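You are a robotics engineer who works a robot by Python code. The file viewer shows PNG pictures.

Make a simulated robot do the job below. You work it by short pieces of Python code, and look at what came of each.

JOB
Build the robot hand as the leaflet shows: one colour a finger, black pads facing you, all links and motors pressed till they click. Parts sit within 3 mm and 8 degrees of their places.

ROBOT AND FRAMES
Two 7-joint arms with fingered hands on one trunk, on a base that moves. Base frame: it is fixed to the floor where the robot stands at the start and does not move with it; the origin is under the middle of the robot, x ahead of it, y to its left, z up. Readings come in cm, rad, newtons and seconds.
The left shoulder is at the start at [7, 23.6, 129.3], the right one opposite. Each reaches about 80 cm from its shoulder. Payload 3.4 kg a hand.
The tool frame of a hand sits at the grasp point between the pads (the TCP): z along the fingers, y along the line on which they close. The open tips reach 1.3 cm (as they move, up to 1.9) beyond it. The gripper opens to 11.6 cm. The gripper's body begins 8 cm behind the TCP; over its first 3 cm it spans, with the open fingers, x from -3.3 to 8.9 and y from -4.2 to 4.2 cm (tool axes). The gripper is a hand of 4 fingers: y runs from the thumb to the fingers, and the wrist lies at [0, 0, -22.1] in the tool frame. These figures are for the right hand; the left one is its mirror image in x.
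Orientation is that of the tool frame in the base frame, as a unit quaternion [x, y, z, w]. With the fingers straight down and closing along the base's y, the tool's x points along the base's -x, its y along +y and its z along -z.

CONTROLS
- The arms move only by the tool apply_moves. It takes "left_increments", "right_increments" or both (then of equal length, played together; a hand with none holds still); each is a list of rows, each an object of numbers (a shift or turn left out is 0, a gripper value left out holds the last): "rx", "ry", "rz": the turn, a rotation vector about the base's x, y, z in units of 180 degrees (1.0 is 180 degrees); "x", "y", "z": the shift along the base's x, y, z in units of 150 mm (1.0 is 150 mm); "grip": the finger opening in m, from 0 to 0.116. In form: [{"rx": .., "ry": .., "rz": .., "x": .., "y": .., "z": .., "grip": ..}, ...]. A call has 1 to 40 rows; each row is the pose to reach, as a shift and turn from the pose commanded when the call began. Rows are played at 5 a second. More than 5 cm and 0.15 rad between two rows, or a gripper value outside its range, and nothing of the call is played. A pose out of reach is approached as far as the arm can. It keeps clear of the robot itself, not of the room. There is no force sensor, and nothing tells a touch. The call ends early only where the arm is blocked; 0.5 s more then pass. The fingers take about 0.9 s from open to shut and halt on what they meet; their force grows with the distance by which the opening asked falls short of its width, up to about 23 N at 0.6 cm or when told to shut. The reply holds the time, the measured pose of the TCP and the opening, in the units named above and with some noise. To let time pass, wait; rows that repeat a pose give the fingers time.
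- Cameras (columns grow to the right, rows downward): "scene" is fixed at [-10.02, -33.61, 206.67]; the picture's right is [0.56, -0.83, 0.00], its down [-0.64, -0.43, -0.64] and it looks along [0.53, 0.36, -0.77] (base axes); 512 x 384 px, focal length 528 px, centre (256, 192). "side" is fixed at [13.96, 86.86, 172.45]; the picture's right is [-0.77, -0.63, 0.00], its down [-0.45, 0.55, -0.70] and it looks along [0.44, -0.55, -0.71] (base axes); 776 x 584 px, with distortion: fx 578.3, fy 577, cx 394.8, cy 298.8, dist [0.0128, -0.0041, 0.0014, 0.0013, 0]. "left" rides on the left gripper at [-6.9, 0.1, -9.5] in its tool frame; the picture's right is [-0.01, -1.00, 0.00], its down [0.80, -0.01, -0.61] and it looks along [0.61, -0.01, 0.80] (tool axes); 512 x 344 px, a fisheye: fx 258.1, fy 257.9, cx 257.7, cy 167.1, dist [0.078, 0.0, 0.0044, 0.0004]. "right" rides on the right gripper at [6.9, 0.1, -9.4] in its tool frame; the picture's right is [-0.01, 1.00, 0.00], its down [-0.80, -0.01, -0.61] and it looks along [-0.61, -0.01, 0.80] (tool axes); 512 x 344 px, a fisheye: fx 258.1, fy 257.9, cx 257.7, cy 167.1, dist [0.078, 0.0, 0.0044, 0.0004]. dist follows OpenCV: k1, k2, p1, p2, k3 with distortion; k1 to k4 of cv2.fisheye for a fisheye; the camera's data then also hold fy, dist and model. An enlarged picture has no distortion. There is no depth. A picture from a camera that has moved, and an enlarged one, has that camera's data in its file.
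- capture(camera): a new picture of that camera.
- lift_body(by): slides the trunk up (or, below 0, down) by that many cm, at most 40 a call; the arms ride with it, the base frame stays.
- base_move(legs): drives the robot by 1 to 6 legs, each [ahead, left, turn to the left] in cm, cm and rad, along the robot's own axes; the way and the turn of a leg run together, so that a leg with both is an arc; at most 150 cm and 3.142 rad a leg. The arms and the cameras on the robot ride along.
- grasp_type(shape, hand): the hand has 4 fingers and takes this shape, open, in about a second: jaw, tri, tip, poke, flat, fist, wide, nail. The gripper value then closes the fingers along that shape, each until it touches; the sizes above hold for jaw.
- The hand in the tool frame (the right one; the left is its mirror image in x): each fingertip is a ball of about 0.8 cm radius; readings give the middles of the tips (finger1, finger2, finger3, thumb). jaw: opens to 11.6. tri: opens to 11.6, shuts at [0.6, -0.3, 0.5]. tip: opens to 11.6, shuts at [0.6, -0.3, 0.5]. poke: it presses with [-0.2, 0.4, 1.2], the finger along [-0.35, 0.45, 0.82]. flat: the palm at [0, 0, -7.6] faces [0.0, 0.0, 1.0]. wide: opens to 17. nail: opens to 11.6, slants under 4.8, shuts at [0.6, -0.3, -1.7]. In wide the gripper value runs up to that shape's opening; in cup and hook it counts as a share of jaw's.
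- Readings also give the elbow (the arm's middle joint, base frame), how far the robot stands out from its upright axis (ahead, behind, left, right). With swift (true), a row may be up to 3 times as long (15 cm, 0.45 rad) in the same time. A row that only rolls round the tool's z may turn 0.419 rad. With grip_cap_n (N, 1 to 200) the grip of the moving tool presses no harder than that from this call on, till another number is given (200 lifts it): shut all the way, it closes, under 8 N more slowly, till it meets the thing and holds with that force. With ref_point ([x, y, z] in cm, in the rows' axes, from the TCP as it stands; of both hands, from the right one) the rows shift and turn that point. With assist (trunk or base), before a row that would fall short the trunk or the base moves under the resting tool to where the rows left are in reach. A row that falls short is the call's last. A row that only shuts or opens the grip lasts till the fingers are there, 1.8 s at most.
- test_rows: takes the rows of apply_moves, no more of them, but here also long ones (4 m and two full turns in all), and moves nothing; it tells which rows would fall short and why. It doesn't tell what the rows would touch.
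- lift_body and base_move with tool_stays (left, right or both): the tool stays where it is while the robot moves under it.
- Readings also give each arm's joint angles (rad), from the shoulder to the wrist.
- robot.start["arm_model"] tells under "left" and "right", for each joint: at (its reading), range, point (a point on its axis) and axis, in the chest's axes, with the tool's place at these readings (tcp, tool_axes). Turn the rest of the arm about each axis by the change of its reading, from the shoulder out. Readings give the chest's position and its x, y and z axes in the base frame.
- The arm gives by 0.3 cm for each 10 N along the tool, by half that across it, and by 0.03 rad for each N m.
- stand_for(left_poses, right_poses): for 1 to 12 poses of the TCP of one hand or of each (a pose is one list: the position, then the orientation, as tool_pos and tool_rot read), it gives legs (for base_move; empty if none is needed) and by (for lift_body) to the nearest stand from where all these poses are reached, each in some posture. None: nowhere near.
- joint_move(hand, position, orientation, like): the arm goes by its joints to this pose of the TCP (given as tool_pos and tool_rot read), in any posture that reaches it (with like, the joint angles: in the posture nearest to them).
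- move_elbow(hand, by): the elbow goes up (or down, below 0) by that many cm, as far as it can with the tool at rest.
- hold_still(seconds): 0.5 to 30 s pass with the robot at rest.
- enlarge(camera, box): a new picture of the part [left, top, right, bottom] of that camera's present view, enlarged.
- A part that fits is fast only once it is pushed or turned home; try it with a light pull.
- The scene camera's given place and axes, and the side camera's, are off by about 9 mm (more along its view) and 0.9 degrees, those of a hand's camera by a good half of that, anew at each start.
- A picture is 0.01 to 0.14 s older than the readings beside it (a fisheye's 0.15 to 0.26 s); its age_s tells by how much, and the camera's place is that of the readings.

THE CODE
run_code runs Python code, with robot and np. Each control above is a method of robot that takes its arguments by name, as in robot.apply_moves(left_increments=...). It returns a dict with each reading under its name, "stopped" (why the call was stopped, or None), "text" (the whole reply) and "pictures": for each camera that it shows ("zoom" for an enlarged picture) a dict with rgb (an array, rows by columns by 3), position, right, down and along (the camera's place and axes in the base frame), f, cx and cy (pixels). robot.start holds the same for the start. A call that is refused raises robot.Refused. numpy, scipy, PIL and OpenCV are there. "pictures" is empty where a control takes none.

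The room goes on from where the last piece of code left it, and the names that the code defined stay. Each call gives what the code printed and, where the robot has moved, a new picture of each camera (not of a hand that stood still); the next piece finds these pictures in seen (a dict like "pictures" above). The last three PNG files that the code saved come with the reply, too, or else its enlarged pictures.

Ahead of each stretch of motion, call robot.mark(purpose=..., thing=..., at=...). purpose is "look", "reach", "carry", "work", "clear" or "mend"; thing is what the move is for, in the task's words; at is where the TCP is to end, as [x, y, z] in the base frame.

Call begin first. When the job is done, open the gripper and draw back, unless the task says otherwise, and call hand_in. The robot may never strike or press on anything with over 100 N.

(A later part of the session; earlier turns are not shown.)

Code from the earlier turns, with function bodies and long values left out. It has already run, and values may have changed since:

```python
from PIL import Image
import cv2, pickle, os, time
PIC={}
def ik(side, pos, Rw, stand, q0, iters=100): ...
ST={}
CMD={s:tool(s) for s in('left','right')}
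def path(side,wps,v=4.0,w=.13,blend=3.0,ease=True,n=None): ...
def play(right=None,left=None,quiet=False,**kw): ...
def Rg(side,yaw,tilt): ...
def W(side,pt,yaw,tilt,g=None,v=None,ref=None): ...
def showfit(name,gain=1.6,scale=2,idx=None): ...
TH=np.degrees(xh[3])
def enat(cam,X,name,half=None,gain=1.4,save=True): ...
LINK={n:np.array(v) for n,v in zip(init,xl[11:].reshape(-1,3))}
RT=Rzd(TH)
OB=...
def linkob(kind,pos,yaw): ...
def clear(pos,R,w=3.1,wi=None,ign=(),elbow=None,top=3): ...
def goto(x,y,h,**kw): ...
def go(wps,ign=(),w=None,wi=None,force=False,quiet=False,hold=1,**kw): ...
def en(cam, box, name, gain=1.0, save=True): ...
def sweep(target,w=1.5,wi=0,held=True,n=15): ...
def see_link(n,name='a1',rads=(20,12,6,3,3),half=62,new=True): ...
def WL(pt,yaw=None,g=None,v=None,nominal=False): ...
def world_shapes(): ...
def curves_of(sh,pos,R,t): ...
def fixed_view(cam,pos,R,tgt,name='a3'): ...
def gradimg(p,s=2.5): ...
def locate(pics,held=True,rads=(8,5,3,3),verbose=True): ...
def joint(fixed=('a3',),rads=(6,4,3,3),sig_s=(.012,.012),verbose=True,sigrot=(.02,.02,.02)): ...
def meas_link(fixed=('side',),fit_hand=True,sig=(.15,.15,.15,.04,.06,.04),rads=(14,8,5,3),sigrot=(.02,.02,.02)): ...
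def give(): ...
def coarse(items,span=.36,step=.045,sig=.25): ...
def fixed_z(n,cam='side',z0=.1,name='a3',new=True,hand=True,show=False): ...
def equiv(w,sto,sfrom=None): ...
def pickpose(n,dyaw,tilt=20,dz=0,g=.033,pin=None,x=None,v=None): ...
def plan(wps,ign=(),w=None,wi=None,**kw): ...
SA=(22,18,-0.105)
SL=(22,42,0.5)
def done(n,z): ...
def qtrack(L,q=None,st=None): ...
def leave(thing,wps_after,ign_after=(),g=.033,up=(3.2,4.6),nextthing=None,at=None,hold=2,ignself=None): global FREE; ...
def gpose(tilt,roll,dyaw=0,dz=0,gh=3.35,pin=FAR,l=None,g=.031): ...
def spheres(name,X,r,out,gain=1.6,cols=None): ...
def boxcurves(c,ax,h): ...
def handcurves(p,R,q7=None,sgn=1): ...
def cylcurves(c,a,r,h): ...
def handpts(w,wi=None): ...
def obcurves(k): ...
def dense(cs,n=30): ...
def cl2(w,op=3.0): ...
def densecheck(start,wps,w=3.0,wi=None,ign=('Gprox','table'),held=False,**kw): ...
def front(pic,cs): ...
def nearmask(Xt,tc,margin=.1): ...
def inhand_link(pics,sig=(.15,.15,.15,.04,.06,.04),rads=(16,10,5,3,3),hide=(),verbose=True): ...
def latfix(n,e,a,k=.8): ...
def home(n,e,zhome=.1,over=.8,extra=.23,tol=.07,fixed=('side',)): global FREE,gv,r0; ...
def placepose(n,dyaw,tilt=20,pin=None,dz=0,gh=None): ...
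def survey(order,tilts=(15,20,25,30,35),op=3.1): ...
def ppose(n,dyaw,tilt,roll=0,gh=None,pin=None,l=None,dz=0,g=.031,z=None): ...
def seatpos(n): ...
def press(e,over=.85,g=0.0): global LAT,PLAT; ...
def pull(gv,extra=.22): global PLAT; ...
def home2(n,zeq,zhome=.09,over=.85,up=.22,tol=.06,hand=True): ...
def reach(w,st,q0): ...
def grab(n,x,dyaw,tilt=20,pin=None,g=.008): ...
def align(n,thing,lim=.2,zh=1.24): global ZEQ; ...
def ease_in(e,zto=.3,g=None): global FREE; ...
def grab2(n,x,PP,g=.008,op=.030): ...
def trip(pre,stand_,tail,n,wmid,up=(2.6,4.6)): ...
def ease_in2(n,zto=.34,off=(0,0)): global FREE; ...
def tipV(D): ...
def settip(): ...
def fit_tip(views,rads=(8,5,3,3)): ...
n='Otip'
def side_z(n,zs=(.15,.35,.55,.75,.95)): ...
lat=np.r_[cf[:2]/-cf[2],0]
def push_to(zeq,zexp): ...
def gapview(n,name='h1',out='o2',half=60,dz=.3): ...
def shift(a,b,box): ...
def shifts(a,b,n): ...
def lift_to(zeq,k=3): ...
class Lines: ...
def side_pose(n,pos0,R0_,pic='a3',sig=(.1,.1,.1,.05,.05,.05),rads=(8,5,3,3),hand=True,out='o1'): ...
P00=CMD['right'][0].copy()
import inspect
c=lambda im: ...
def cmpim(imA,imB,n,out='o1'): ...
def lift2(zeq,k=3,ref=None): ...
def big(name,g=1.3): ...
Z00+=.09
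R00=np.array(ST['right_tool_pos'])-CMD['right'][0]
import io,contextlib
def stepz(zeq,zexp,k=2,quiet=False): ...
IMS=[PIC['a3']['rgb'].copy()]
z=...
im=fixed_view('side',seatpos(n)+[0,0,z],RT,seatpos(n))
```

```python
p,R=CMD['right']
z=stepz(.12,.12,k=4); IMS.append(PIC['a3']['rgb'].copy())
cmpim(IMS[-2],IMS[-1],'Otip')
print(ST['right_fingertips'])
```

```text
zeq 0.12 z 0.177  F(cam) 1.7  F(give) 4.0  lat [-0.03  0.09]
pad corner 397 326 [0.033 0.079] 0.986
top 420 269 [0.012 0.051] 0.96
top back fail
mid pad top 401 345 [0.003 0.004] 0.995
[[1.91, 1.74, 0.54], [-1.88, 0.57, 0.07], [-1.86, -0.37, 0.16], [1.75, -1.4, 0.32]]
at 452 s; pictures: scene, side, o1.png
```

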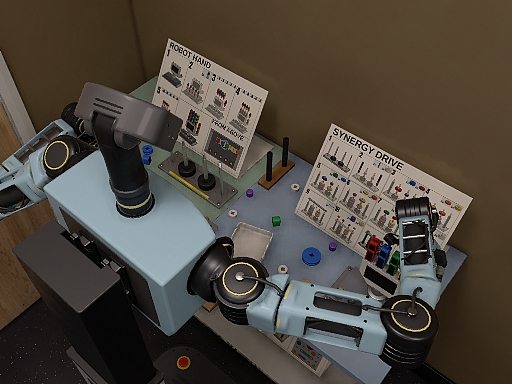

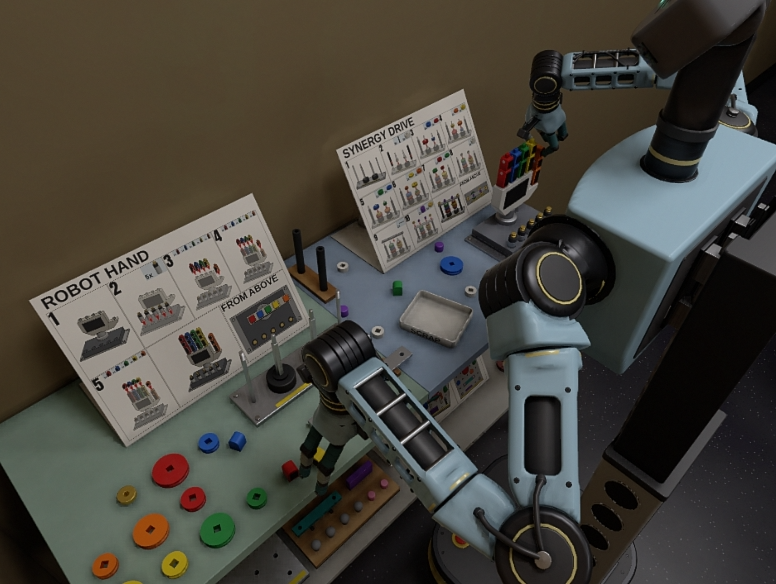

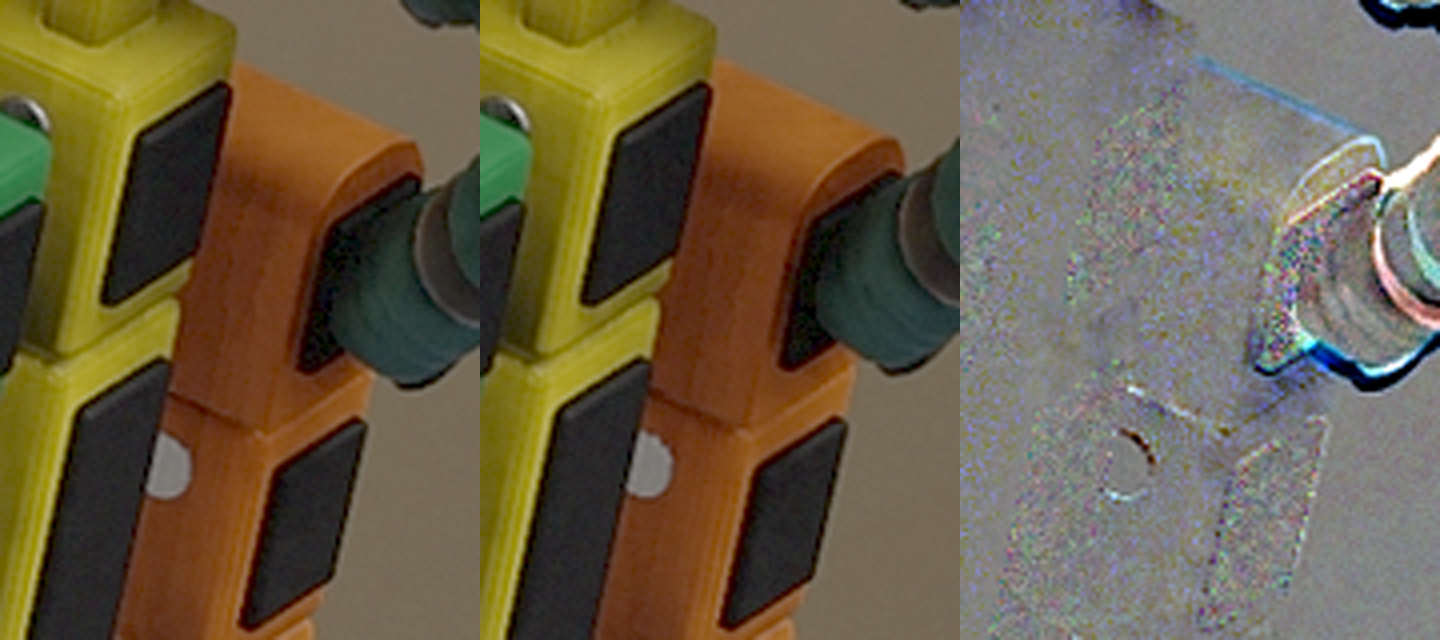

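```python
p,R=CMD['right']; t=P00+[0,0,.32-Z00]
play(right=[(t,R,0.)]*2,quiet=True)
g=np.array(ST['right_tool_pos'])-CMD['right'][0]-R00; zs=side_z(n); print(g,zs)
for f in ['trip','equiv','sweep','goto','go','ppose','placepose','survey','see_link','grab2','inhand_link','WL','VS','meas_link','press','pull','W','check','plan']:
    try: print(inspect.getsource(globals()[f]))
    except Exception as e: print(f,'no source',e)
```

```text
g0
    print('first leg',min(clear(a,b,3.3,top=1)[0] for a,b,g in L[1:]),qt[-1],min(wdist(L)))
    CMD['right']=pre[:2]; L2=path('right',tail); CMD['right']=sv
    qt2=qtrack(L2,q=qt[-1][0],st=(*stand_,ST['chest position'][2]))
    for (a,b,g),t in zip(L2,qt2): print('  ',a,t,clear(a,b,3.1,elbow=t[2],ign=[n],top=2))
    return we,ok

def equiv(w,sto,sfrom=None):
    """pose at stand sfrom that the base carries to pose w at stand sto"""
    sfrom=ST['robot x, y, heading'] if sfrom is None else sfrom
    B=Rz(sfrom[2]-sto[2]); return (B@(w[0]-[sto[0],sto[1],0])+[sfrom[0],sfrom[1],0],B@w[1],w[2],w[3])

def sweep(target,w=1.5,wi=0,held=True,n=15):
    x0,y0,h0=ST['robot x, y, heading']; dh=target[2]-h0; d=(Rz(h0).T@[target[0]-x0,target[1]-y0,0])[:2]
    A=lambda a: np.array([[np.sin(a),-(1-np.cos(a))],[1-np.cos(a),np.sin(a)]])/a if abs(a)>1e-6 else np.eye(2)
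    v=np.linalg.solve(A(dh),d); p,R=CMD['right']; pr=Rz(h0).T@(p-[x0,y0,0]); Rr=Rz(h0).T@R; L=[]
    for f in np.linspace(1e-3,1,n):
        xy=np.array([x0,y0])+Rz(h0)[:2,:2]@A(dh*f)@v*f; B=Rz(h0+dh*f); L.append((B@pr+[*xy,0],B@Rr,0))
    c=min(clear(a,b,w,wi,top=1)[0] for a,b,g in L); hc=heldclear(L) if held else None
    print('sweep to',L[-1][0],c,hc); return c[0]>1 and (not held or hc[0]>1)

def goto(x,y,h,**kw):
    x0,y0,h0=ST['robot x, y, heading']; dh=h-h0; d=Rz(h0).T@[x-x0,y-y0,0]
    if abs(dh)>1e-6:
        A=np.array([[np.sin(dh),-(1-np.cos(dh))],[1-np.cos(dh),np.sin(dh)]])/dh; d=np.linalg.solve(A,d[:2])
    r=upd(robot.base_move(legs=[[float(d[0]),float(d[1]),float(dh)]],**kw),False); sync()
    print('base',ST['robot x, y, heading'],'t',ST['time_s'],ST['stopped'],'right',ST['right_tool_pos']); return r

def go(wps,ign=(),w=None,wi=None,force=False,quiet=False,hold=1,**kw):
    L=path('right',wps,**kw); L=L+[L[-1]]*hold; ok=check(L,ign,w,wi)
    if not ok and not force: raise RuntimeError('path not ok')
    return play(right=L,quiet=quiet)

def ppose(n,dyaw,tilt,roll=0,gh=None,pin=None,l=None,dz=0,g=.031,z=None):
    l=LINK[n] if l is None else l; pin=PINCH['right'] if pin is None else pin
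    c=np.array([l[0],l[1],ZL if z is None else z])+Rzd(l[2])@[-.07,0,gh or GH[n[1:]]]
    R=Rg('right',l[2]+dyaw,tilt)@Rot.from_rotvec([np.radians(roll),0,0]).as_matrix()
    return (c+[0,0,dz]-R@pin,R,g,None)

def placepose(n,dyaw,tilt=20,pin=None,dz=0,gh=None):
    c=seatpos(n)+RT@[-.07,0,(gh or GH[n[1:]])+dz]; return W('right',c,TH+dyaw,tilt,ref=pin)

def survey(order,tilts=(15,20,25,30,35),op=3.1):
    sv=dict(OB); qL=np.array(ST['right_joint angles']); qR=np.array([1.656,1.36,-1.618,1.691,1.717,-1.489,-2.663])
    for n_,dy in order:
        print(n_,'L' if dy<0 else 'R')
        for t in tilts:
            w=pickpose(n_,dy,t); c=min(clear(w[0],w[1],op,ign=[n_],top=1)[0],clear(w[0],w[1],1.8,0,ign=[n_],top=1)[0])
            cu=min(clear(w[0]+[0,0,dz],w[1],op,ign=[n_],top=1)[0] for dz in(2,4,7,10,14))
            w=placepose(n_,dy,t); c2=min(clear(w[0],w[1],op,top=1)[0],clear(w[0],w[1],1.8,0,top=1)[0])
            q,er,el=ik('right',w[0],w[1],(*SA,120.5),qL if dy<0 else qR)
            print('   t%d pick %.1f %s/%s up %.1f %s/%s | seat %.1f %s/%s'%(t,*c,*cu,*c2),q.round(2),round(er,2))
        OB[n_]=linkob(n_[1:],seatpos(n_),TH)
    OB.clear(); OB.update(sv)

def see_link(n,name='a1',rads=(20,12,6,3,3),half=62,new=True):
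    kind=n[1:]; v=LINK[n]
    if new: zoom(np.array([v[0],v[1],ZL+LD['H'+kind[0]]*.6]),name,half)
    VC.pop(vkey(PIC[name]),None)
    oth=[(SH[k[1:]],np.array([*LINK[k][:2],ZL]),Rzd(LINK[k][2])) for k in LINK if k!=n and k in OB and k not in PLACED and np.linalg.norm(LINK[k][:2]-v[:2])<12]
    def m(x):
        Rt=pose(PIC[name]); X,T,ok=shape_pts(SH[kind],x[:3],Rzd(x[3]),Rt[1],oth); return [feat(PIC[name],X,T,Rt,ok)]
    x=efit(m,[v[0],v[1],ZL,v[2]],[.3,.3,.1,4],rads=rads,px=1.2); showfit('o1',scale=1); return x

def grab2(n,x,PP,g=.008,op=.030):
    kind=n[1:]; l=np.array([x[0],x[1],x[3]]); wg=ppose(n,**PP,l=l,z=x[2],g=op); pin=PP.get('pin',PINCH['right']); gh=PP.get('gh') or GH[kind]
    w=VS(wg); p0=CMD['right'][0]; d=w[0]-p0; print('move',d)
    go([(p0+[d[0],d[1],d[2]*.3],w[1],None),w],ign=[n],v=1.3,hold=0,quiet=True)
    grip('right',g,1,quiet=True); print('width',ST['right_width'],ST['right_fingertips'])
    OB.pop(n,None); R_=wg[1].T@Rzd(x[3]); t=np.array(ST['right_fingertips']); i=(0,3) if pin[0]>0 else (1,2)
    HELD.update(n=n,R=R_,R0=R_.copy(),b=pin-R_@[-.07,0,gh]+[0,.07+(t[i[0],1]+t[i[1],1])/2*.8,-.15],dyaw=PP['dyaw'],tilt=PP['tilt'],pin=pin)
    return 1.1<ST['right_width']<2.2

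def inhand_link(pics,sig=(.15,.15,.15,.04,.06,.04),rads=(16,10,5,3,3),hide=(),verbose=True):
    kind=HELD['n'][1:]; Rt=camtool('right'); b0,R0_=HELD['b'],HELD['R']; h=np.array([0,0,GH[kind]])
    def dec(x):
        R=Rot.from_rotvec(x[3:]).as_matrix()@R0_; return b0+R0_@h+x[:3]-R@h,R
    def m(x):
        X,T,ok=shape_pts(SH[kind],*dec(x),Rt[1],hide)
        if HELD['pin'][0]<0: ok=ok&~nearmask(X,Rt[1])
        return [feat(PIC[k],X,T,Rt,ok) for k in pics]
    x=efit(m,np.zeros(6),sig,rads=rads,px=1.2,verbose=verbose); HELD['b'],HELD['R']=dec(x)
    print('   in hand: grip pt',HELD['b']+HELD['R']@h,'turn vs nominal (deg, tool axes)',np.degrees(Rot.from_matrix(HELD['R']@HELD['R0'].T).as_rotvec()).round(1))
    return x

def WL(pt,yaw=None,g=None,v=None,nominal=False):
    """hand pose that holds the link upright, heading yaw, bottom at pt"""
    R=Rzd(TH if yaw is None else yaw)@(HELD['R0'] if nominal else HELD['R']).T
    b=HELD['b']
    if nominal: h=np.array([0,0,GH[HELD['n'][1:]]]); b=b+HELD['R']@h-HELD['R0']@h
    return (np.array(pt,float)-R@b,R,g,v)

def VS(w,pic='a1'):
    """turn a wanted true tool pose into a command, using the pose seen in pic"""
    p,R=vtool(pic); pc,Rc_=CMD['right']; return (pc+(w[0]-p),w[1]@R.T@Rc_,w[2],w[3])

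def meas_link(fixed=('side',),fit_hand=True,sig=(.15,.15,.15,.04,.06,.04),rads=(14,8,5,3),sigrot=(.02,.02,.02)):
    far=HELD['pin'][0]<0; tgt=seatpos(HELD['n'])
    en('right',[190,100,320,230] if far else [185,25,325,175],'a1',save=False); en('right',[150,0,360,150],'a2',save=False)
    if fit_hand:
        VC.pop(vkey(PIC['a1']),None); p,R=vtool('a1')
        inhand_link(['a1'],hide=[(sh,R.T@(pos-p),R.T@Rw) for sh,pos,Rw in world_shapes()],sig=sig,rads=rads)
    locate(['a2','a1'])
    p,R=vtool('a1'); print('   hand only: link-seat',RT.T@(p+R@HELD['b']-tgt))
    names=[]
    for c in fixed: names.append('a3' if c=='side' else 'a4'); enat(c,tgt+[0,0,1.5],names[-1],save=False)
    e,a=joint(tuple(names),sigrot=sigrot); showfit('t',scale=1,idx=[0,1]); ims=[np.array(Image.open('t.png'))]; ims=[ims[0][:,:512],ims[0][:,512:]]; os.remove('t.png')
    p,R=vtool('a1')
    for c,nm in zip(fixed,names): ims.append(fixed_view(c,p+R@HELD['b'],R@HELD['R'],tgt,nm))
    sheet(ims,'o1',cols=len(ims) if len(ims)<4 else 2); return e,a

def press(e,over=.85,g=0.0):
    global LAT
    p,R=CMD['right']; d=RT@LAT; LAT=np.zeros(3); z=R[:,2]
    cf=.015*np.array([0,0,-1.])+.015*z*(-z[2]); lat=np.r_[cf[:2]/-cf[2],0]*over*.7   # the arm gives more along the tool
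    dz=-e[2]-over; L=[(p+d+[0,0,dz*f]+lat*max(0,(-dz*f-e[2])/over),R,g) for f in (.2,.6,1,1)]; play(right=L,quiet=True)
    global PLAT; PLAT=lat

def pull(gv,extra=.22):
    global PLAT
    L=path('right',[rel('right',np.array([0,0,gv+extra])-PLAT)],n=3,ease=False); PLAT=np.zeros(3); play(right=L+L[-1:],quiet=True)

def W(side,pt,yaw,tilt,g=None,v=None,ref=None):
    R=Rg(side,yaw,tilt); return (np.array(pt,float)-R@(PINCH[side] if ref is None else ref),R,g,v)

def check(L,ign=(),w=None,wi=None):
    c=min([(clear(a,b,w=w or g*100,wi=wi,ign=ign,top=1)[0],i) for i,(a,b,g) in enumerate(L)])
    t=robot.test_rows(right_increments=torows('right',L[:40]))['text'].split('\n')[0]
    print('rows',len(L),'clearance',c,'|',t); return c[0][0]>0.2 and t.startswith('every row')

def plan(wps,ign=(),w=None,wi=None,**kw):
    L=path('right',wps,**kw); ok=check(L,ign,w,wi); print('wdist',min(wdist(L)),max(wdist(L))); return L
at 453 s; pictures: scene, side, 1047_zoom.png
```

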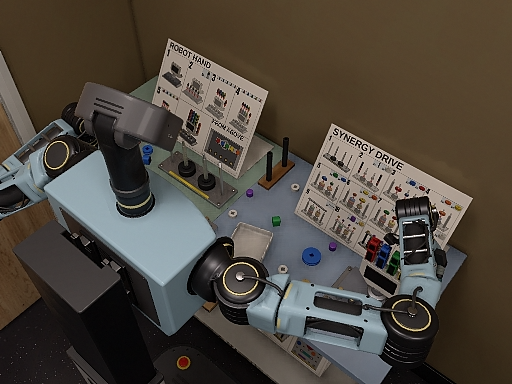

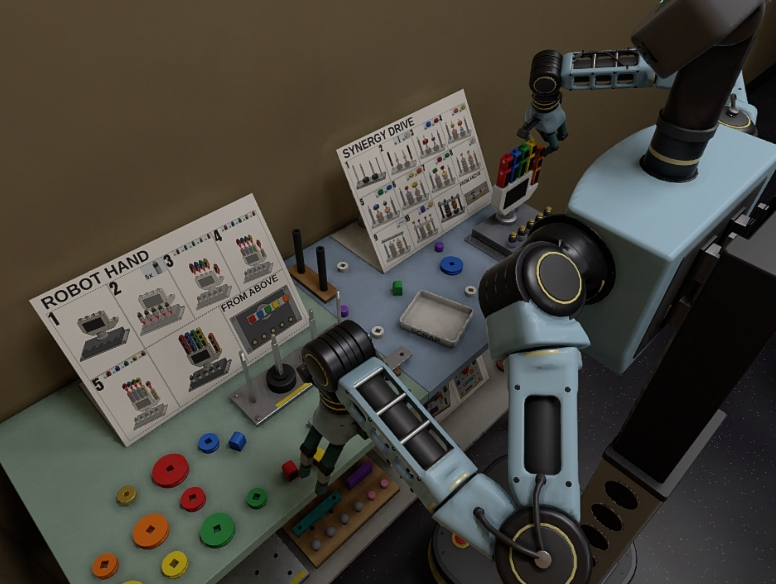

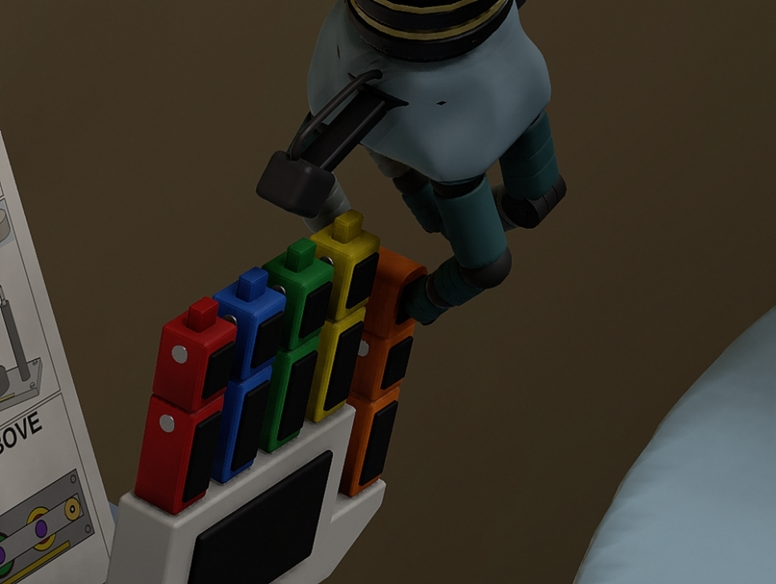

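```python
import linecache
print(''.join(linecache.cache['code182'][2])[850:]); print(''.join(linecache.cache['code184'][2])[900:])
done('Otip',.18)
n2='Rtip'
for t in (28,30,32,33,35):
    for dy in (-90,-86,-94):
        w=ppose(n2,dy,t,0,g=.030); print(t,dy,sorted(clear(w[0],w[1],3.0,ign=[n2],top=2)+clear(w[0],w[1],1.8,0,ign=[n2],top=2))[:3])
    w=placepose(n2,-90,t); q,er,el=ik('right',w[0],w[1],(*SA,ST['chest position'][2]),np.array(ST['right_joint angles'])); print('   seat',clear(w[0],w[1],3.3,top=2),q.round(2),round(er,3))
print([j['range'] for j in robot.start['arm_model']['right']['joints']] if 'joints' in robot.start['arm_model']['right'] else robot.start['arm_model']['right'].keys())
print(ST['chest position'],ST['robot x, y, heading'],ST['right_joint angles'])
```

```text
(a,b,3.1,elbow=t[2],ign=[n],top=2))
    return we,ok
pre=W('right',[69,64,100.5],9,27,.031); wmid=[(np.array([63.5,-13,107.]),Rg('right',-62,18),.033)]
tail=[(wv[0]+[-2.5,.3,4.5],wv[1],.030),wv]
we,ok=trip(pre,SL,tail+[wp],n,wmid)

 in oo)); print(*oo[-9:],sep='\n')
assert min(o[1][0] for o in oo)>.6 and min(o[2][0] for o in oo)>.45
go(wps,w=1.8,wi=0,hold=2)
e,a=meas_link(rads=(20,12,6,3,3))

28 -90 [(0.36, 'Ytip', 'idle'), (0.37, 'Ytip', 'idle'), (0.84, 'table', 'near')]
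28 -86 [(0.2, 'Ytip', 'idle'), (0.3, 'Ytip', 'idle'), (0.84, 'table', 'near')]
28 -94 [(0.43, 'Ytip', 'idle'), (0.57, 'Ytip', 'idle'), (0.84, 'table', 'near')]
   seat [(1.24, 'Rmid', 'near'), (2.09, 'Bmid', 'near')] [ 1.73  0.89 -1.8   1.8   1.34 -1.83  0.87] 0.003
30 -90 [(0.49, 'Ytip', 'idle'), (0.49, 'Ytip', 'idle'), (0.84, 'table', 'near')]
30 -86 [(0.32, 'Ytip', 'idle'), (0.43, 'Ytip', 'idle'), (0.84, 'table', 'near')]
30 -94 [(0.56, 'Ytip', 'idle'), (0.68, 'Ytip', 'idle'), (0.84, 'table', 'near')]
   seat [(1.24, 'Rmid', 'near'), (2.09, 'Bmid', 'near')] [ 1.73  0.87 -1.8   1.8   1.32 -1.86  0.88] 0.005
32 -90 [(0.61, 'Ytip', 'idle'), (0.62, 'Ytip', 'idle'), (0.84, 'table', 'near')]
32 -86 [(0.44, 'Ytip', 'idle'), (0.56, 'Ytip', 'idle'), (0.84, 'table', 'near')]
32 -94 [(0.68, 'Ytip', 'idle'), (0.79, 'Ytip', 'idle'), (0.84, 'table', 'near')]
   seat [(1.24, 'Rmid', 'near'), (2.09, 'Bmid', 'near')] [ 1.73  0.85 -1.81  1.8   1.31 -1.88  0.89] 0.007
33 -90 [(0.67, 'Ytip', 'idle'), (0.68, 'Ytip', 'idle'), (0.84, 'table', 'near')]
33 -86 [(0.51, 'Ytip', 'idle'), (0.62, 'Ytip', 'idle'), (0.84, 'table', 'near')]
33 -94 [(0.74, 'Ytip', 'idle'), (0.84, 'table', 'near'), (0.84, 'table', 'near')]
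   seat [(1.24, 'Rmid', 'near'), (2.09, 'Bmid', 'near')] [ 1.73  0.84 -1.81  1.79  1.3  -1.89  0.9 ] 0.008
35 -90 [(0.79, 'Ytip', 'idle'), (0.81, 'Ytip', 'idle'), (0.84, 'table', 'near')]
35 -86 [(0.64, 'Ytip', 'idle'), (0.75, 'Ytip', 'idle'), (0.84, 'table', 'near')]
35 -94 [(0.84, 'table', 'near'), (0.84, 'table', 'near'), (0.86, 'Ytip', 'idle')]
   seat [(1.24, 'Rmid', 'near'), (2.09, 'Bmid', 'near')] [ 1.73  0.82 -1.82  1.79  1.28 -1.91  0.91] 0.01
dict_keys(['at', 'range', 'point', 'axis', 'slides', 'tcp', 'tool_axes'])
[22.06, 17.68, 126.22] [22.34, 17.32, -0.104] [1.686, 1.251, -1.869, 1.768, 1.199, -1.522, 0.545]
at 453 s; pictures: none, as the robot has not moved
```

```python
n='Rtip'; PP=dict(dyaw=-92,tilt=31,roll=0)
wp=ppose(n,**PP,g=.030); wv=ppose(n,**PP,dz=2.6,g=.030); print(wp[0],clear(wp[0],wp[1],3.0,ign=[n]))
p0,R0c=CMD['right']; print(p0,[clear(p0+[0,0,dz],R0c,3.3,top=2) for dz in(0,2,4,6,7.5)])
pre=W('right',[66,64,100.5],-60,28,.031); wmid=[(np.array([62.5,-22,108.2]),Rg('right',-105,21),.033)]
tail=[(wv[0]+[0,.5,5.5],wv[1],.030),wv]
we,ok=trip(pre,SL,tail+[wp],n,wmid,up=(3.2,6.2)); print(ok)
```

```text
[56.736 58.889 83.224] [(0.64, 'Ytip', 'idle'), (0.84, 'table', 'near'), (4.23, 'bar', 'idle')]
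[ 64.229 -31.836 100.409] [[(0.36, 'Otip', 'near'), (1.31, 'Omid', 'near')], [(0.76, 'Otip', 'near'), (2.34, 'Ymid', 'near')], [(2.28, 'Otip', 'near'), (2.51, 'Ymid', 'near')], [(3.23, 'Ymid', 'near'), (4.15, 'Otip', 'near')], [(4.18, 'Ymid', 'near'), (5.6, 'Otip', 'near')]]
equivalent pose here [ 70.933   8.994 101.78 ]
sweep to [ 66.724  62.745 101.78 ] (3.42, 'pole2', 'near') None
rows 14 clearance ((1.76, 'Rmid', 'near'), 5) | every row is in reach
first leg (1.76, 'Rmid', 'near') (array([ 1.59, -0.07, -1.78,  1.09,  1.47, -1.84,  1.11]), np.float64(0.0), array([ 54.,  -5., 126.])) 38.8
   [ 65.981  62.496 101.002] (array([ 1.57, -0.08, -1.78,  1.08,  1.48, -1.85,  1.18]), np.float64(0.0), array([ 61.,  42., 126.])) [(8.23, 'pole2', 'idle'), (12.97, 'shaft1', 'idle')]
   [64.495 61.996 99.446] (array([ 1.53, -0.09, -1.78,  1.07,  1.51, -1.86,  1.3 ]), np.float64(0.0), array([ 61.,  42., 125.])) [(7.65, 'pole2', 'idle'), (12.53, 'shaft1', 'idle')]
   [63.009 61.497 97.89 ] (array([ 1.49, -0.1 , -1.78,  1.06,  1.53, -1.86,  1.42]), np.float64(0.0), array([ 60.,  42., 123.])) [(7.71, 'pole2', 'idle'), (12.06, 'shaft1', 'idle')]
   [61.523 60.998 96.335] (array([ 1.45, -0.1 , -1.77,  1.05,  1.55, -1.86,  1.54]), np.float64(0.0), array([ 60.,  42., 122.])) [(8.37, 'pole2', 'idle'), (11.71, 'Btip', 'near')]
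   [60.036 60.498 94.779] (array([ 1.41, -0.1 , -1.77,  1.05,  1.57, -1.85,  1.67]), np.float64(0.0), array([ 60.,  42., 121.])) [(8.36, 'pole2', 'idle'), (10.73, 'Btip', 'near')]
   [58.55  59.999 93.223] (array([ 1.36, -0.09, -1.77,  1.05,  1.59, -1.84,  1.79]), np.float64(0.0), array([ 60.,  42., 120.])) [(8.76, 'pole2', 'idle'), (9.38, 'Ytip', 'near')]
   [57.169 59.512 91.527] (array([ 1.32, -0.08, -1.77,  1.06,  1.61, -1.81,  1.9 ]), np.float64(0.0), array([ 60.,  41., 119.])) [(7.81, 'Ytip', 'near'), (8.96, 'disc3', 'near')]
   [56.736 59.138 88.558] (array([ 1.26, -0.09, -1.8 ,  1.01,  1.59, -1.76,  1.9 ]), np.float64(0.0), array([ 59.,  41., 118.])) [(5.34, 'Ytip', 'near'), (6.17, 'table', 'near')]
   [56.736 58.907 85.005] (array([ 1.2 , -0.13, -1.83,  0.9 ,  1.55, -1.7 ,  1.85]), np.float64(0.01), array([ 58.,  42., 116.])) [(2.07, 'Ytip', 'idle'), (2.62, 'table', 'near')]
   [56.736 58.889 83.224] (array([ 1.16, -0.16, -1.85,  0.83,  1.54, -1.68,  1.82]), np.float64(0.0), array([ 57.,  42., 115.])) [(0.65, 'Ytip', 'idle'), (0.84, 'table', 'near')]
True
at 453 s; pictures: scene, side
```

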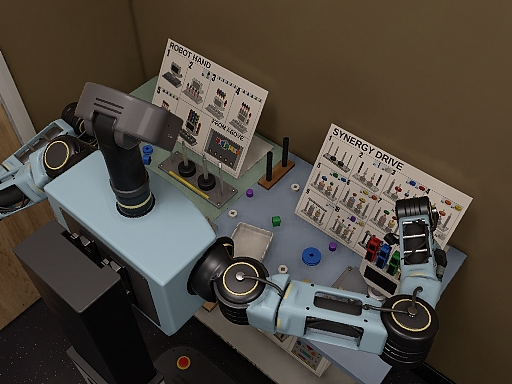

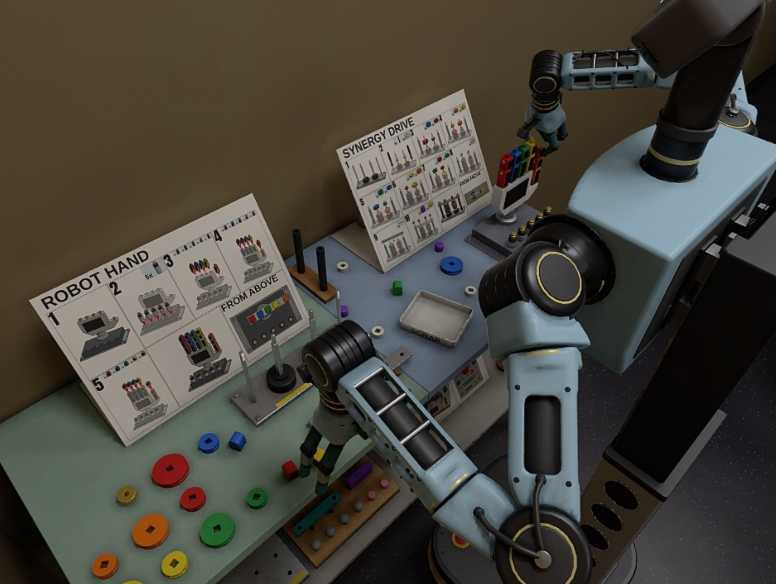

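```python
pre=W('right',[63,63,100.5],-70,23,.031); wmid=[(np.array([62.5,-24,108.6]),Rg('right',-104,19),.033),(np.array([64,-10,107.5]),Rg('right',-104,19),.032)]
tail=[(wv[0]+[0.3,.8,5.5],wv[1],.030),wv]
with contextlib.redirect_stdout(io.StringIO()) as f: we,ok=trip(pre,SL,tail+[wp],n,wmid,up=(3.2,6.2))
print('\n'.join(f.getvalue().split('\n')[:6])); assert ok
leave('orange tip',wmid+[we],[],g=.033,up=(3.2,6.2),nextthing='red tip',at=wp[0],hold=0)
print(side_z('Otip')); gapview('Otip')
```

```text
equivalent pose here [ 67.621   9.814 101.649]
sweep to [ 63.532  61.539 101.649] (3.44, 'shaft1', 'near') None
rows 14 clearance ((2.14, 'Omid', 'near'), 0) | every row is in reach
first leg (2.34, 'Ymid', 'near') (array([ 1.6 ,  0.03, -1.75,  1.26,  1.58, -1.81,  1.37]), np.float64(0.0), array([ 54.,  -8., 127.])) 38.5
   [ 62.868  61.35  100.594] (array([ 1.58,  0.01, -1.76,  1.24,  1.59, -1.81,  1.44]), np.float64(0.0), array([ 62.,  40., 126.])) [(8.69, 'pole2', 'idle'), (12.7, 'shaft1', 'idle')]
   [61.542 60.972 98.486] (array([ 1.53, -0.02, -1.77,  1.2 ,  1.61, -1.81,  1.55]), np.float64(0.0), array([ 62.,  41., 124.])) [(8.72, 'pole2', 'idle'), (12.27, 'shaft1', 'idle')]
rows 14 clearance ((2.14, 'Omid', 'near'), 0) | every row is in reach
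own [0.4, 2.38, 4.9, 6.95, 8.48, 10.62]
arm (2.14, 'Omid', 'near') q end [ 1.6   0.03 -1.75  1.26  1.58 -1.81  1.37] max ik err 0.0
>> ["right joints allow a turn about the tool's z of: [2.443, -3.491]"]
>> ["right joints allow a turn about the tool's z of: [1.571, -4.363]"]
right pos [ 67.68   9.59 101.8 ] err [ 0.06 -0.22  0.15] roterr deg [ 0.06 -0.02  0.27] w 3.12 
   tips [[1.87, 2.42, 0.46], [-1.85, 2.46, 0.46], [-1.97, -2.41, 0.48], [1.78, -2.33, 0.46]] 
   q [1.628, 0.054, -1.766, 1.29, 1.6, -1.794, 1.372] elbow [54.41, -7.9, 126.79]
t 458.2 base [22.34, 17.31, -0.104] chest [22.28, 17.85, 125.98] stopped None
side z of Otip: 0.196 +-0.020 (u -0.010, n 53) score 53.0
0.19646206963382265
at 458 s; pictures: scene, right, side, o2.png
```

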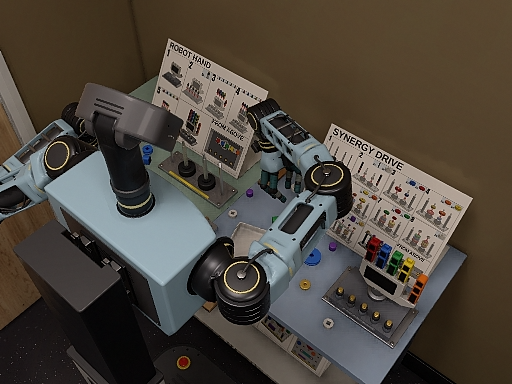

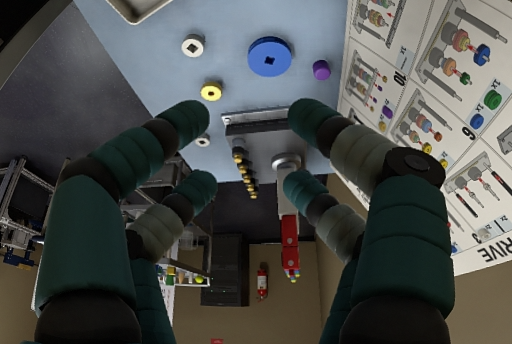

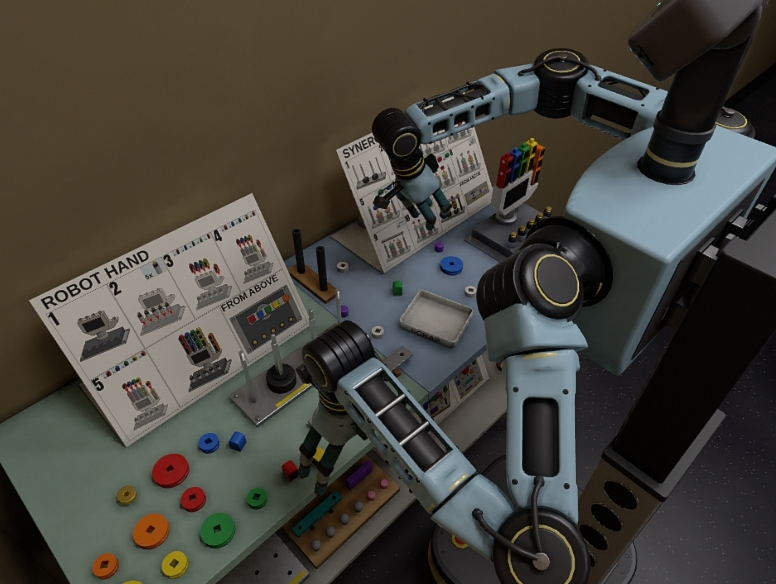

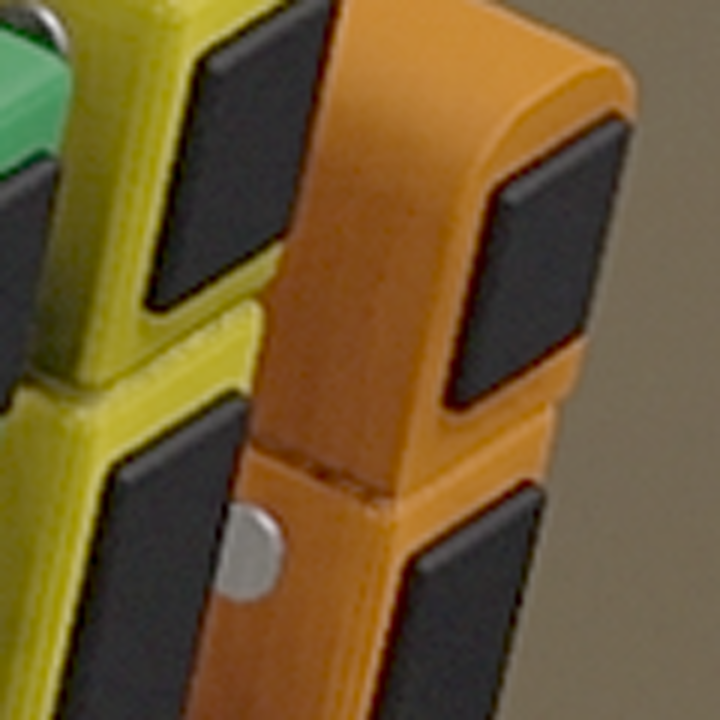

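```python
enat('scene',seatpos('Otip')+RT@[0,2,0],'s1',save=False); q=PIC['s1']; im=(255*(q['rgb']/255.)**(1/1.6)).astype(np.uint8); H_,W_=im.shape[:2]; print(H_,W_)
Image.fromarray(cv2.resize(im[H_//2-110:H_//2+130,W_//2-130:W_//2+110],None,fx=4,fy=4,interpolation=cv2.INTER_CUBIC)).save('o1.png')
enat('side',seatpos('Otip')+RT@[0,2,0],'s2',save=False); q=PIC['s2']; im=(255*(q['rgb']/255.)**(1/1.6)).astype(np.uint8); H_,W_=im.shape[:2]
Image.fromarray(cv2.resize(im[H_//2-120:H_//2+160,W_//2-180:W_//2+100],None,fx=3.5,fy=3.5,interpolation=cv2.INTER_CUBIC)).save('o2.png')
enat('side',seatpos('Otip')+[0,0,1.5],'a3',save=False)
side_pose('Otip',seatpos('Otip')+[0,0,.19],RT,hand=False,out='o3');
```

```text
384 512
side pose: link-seat [-0.043  0.005  0.177] turn [0.6 0.4 0.2] sd [0.042 0.077 0.051] [1.5 0.6 0.8] n 104
at 458 s; pictures: o1.png, o2.png, o3.png
```

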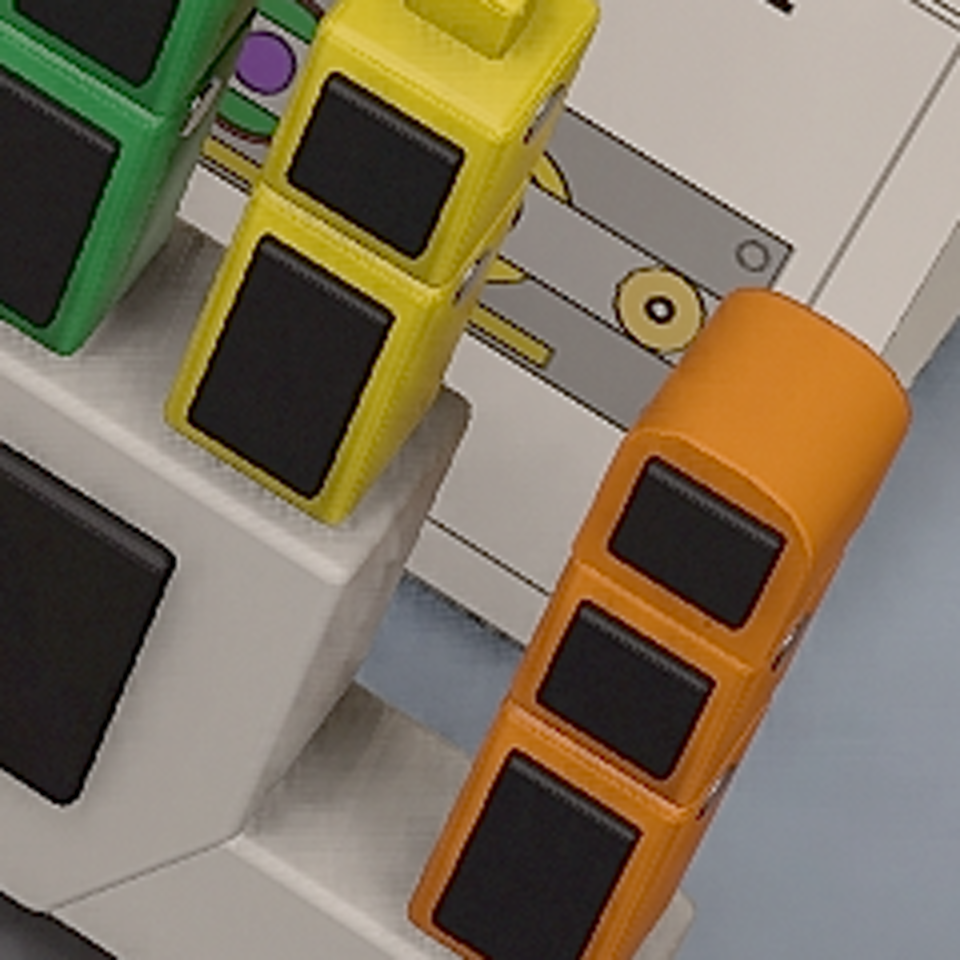

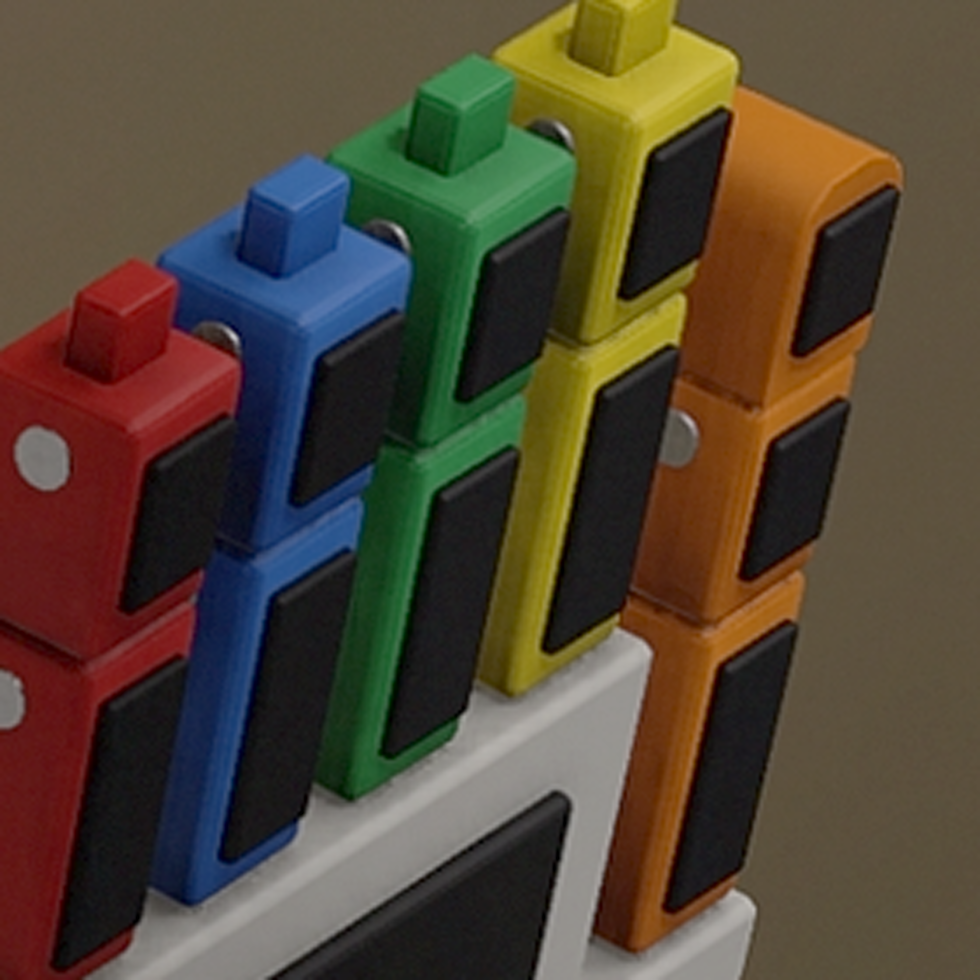

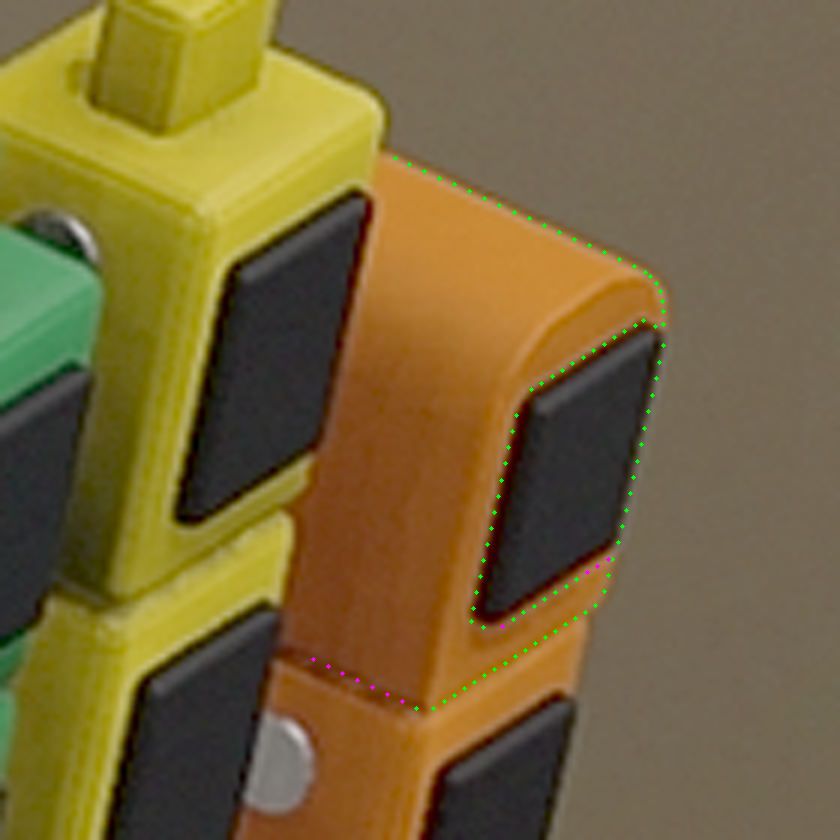

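```python
goto(*SL)
go(tail,ign=[n],hold=2)
x=see_link(n,half=50); print(x)
```

```text
base [21.75, 42.28, 0.497] t 460.7 None right [64.05, 61.01, 101.73]
rows 10 clearance ((2.82, 'Ytip', 'idle'), 7) | every row is in reach
>> ["right joints allow a turn about the tool's z of: [1.047, -4.712]"]
right pos [56.82 58.72 85.82] err [ 0.08 -0.17 -0.  ] roterr deg [ 0.07 -0.03 -0.16] w 2.91 
   tips [[1.87, 2.42, 0.46], [-1.9, 2.25, 0.47], [-1.83, -2.29, 0.63], [1.8, -2.31, 0.46]] 
   q [1.253, -0.112, -1.878, 0.958, 1.614, -1.688, 1.864] elbow [58.55, 41.6, 117.13]
t 463.0 base [21.75, 42.28, 0.497] chest [21.83, 42.27, 126.21] stopped None
fit n 133 inl 130 rms 1.0 x [ 57.002  60.365  80.076 -12.833] sd [0.007 0.015 0.016 0.309]
[ 57.002  60.365  80.076 -12.833]
at 463 s; pictures: scene, right, left, side, o1.png
```

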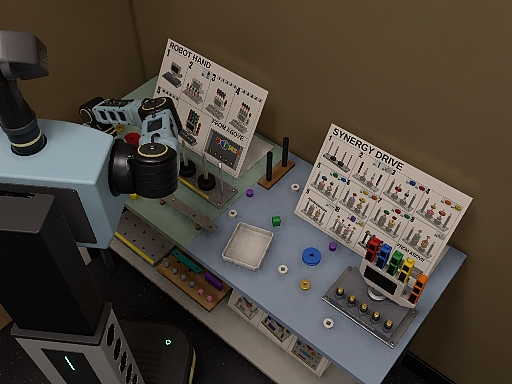

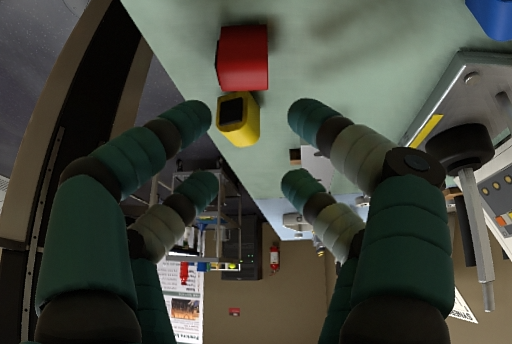

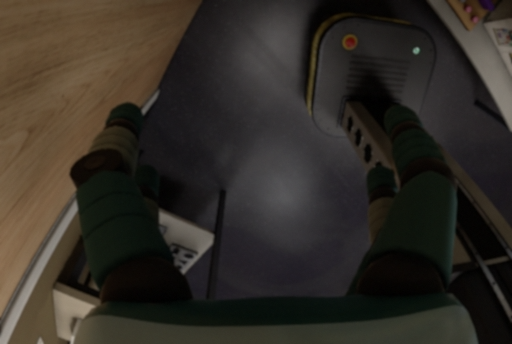

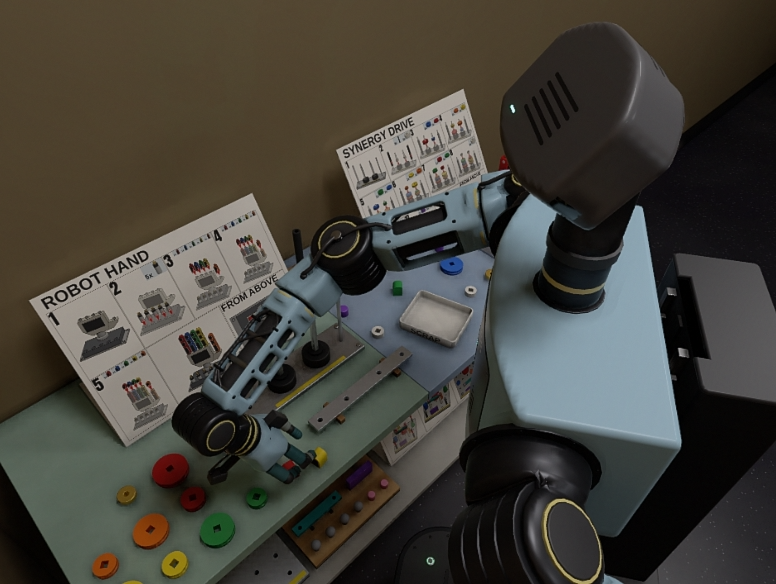

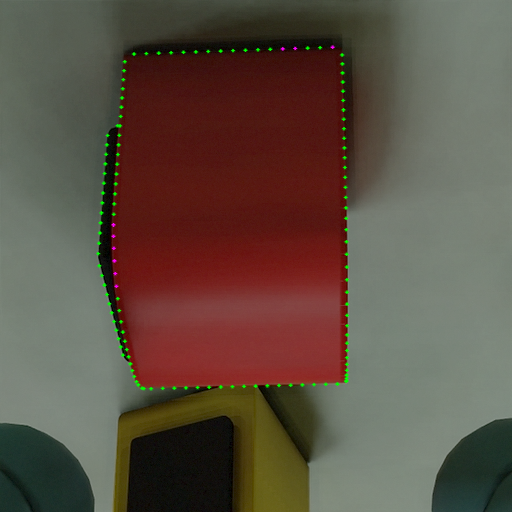

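```python
xy=see_link('Ytip',name='a5',half=42); print(xy)
LINK['Rtip']=np.array([x[0],x[1],x[3]]); sv=OB['Ytip']; OB['Ytip']=linkob('tip',np.array(xy[:3]),xy[3])
w=ppose(n,**PP,z=x[2],g=.03); print(clear(w[0],w[1],3.0,ign=[n],top=2),clear(w[0],w[1],1.8,0,ign=[n],top=2))
```

```text
fit n 112 inl 100 rms 1.04 x [ 55.108  55.514  80.088 -82.661] sd [0.011 0.03  0.02  0.37 ]
[ 55.108  55.514  80.088 -82.661]
[(0.72, 'Ytip', 'idle'), (0.8, 'table', 'near')] [(0.65, 'Ytip', 'idle'), (0.8, 'table', 'near')]
at 463 s; pictures: o1.png
```

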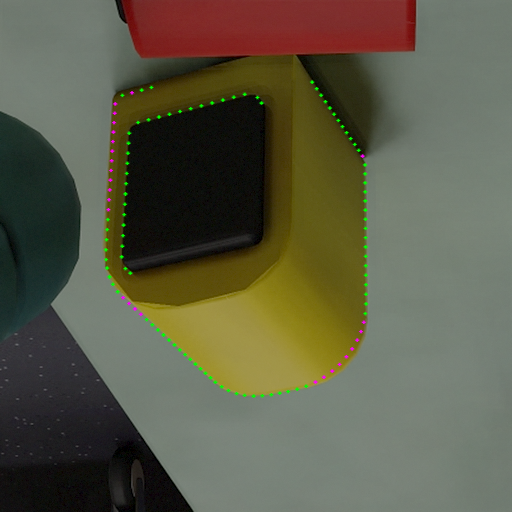

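```python
LINK['Ytip']=np.array([xy[0],xy[1],xy[3]])
ok=grab2(n,x,PP); assert ok
tgt=seatpos(n); robot.mark(purpose='carry',thing='red tip',at=[float(v) for v in WL(tgt,nominal=True)[0]])
SIGT=(.15,.15,.15,.04,.015,.04)
en('right',[185,25,325,175],'a1',save=False); inhand_link(['a1'],sig=SIGT,rads=(20,12,6,3,3)); showfit('o2',scale=1)
p0,R0c=CMD['right']
wps=[(p0+[0,0.1,2.8],R0c,0.0,2.5),(p0+[.8,1,8],R0c,0.0),W('right',[62,63,102],-72,25,0.)]
oo=densecheck(CMD['right'],wps,w=1.8,wi=0,held=True,ign=['table']); print(min(o[1] for o in oo),min(o[2] for o in oo))
assert min(o[1][0] for o in oo)>.55 and min(o[2][0] for o in oo)>.45
go(wps,w=1.8,wi=0,hold=0,quiet=True)
assert sweep(SA,1.8,0,n=40)
goto(*SA)
wps=[WL(tgt+RT@[-1.5,12,3.6],yaw=TH),WL(tgt+RT@[-.2,2.5,3.3],yaw=TH),WL(tgt+RT@[0,.1,2.6]),WL(tgt+[0,0,1.55],v=2)]
oo=densecheck(CMD['right'],wps,w=1.8,wi=0,held=True,ign=['table'])
print(min(o[1] for o in oo),min(o[2] for o in oo)); print(*oo[-9:],sep='\n')
L=path('right',wps); print([t[0] for t in qtrack(L)][::3])
```

```text
move [-0.242  0.137 -2.663]
rows 4 clearance ((0.7, 'Ytip', 'idle'), 3) | every row is in reach
>> ["right joints allow a turn about the tool's z of: [1.047, -4.712]"]
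>> ["right joints allow a turn about the tool's z of: [1.047, -4.712]"]
width 1.46 [[1.96, 1.82, 0.46], [-1.84, 0.53, 0.03], [-1.86, -0.49, -0.01], [1.8, -1.5, 0.39]]
fit n 87 inl 87 rms 0.92 x [ 0.082 -0.024  0.036  0.03  -0.002  0.003] sd [0.016 0.008 0.03  0.013 0.015 0.009]
   in hand: grip pt [1.964 0.244 0.335] turn vs nominal (deg, tool axes) [ 1.7 -0.1  0.2]
(0.9, 'Ytip', 'idle') (2.74, 'Ytip')
rows 8 clearance ((1.77, 'Ytip', 'idle'), 0) | every row is in reach
>> ["right joints allow a turn about the tool's z of: [1.571, -4.363]"]
sweep to [ 66.478  10.833 103.202] (5.2, 'pole1', 'near') (4.32, 'pole1')
base [21.82, 17.56, -0.114] t 470.0 None right [66.62, 10.17, 103.3]
(1.75, 'Rmid', 'near') (0.61, 'Rmid')
(array([ 66.5,   8.3, 104. ]), (16.17, 'leafS', 'near'), (18.1, 'leafS'))
(array([ 66.1,   4.6, 105.4]), (16.63, 'leafS', 'near'), (18.83, 'leafS'))
(array([ 65.8,   0.9, 106.8]), (14.84, 'Rmid', 'idle'), (17.27, 'Rmid'))
(array([ 65.5,  -2.9, 108.2]), (11.97, 'Rmid', 'idle'), (13.7, 'Rmid'))
(array([ 65.2,  -6.6, 109.4]), (9.46, 'Rmid', 'idle'), (10.32, 'Rmid'))
(array([ 65.3, -10.6, 109.4]), (6.82, 'Rmid', 'idle'), (6.79, 'Rmid'))
(array([ 65.5, -14.6, 109.3]), (4.4, 'Rmid', 'near'), (3.45, 'Rmid'))
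(array([ 65.5, -17.9, 108.4]), (2.56, 'Rmid', 'near'), (1.47, 'Rmid'))
(array([ 65.5, -18.5, 107.5]), (1.75, 'Rmid', 'near'), (0.61, 'Rmid'))
[array([ 1.7 ,  0.04, -1.8 ,  1.31,  1.67, -1.83,  1.39]), array([ 1.83,  0.39, -1.83,  1.65,  1.62, -1.89,  1.24]), array([ 1.91,  0.72, -1.91,  1.79,  1.49, -1.86,  1.  ])]
at 470 s; pictures: scene, right, left, side, o2.png
```

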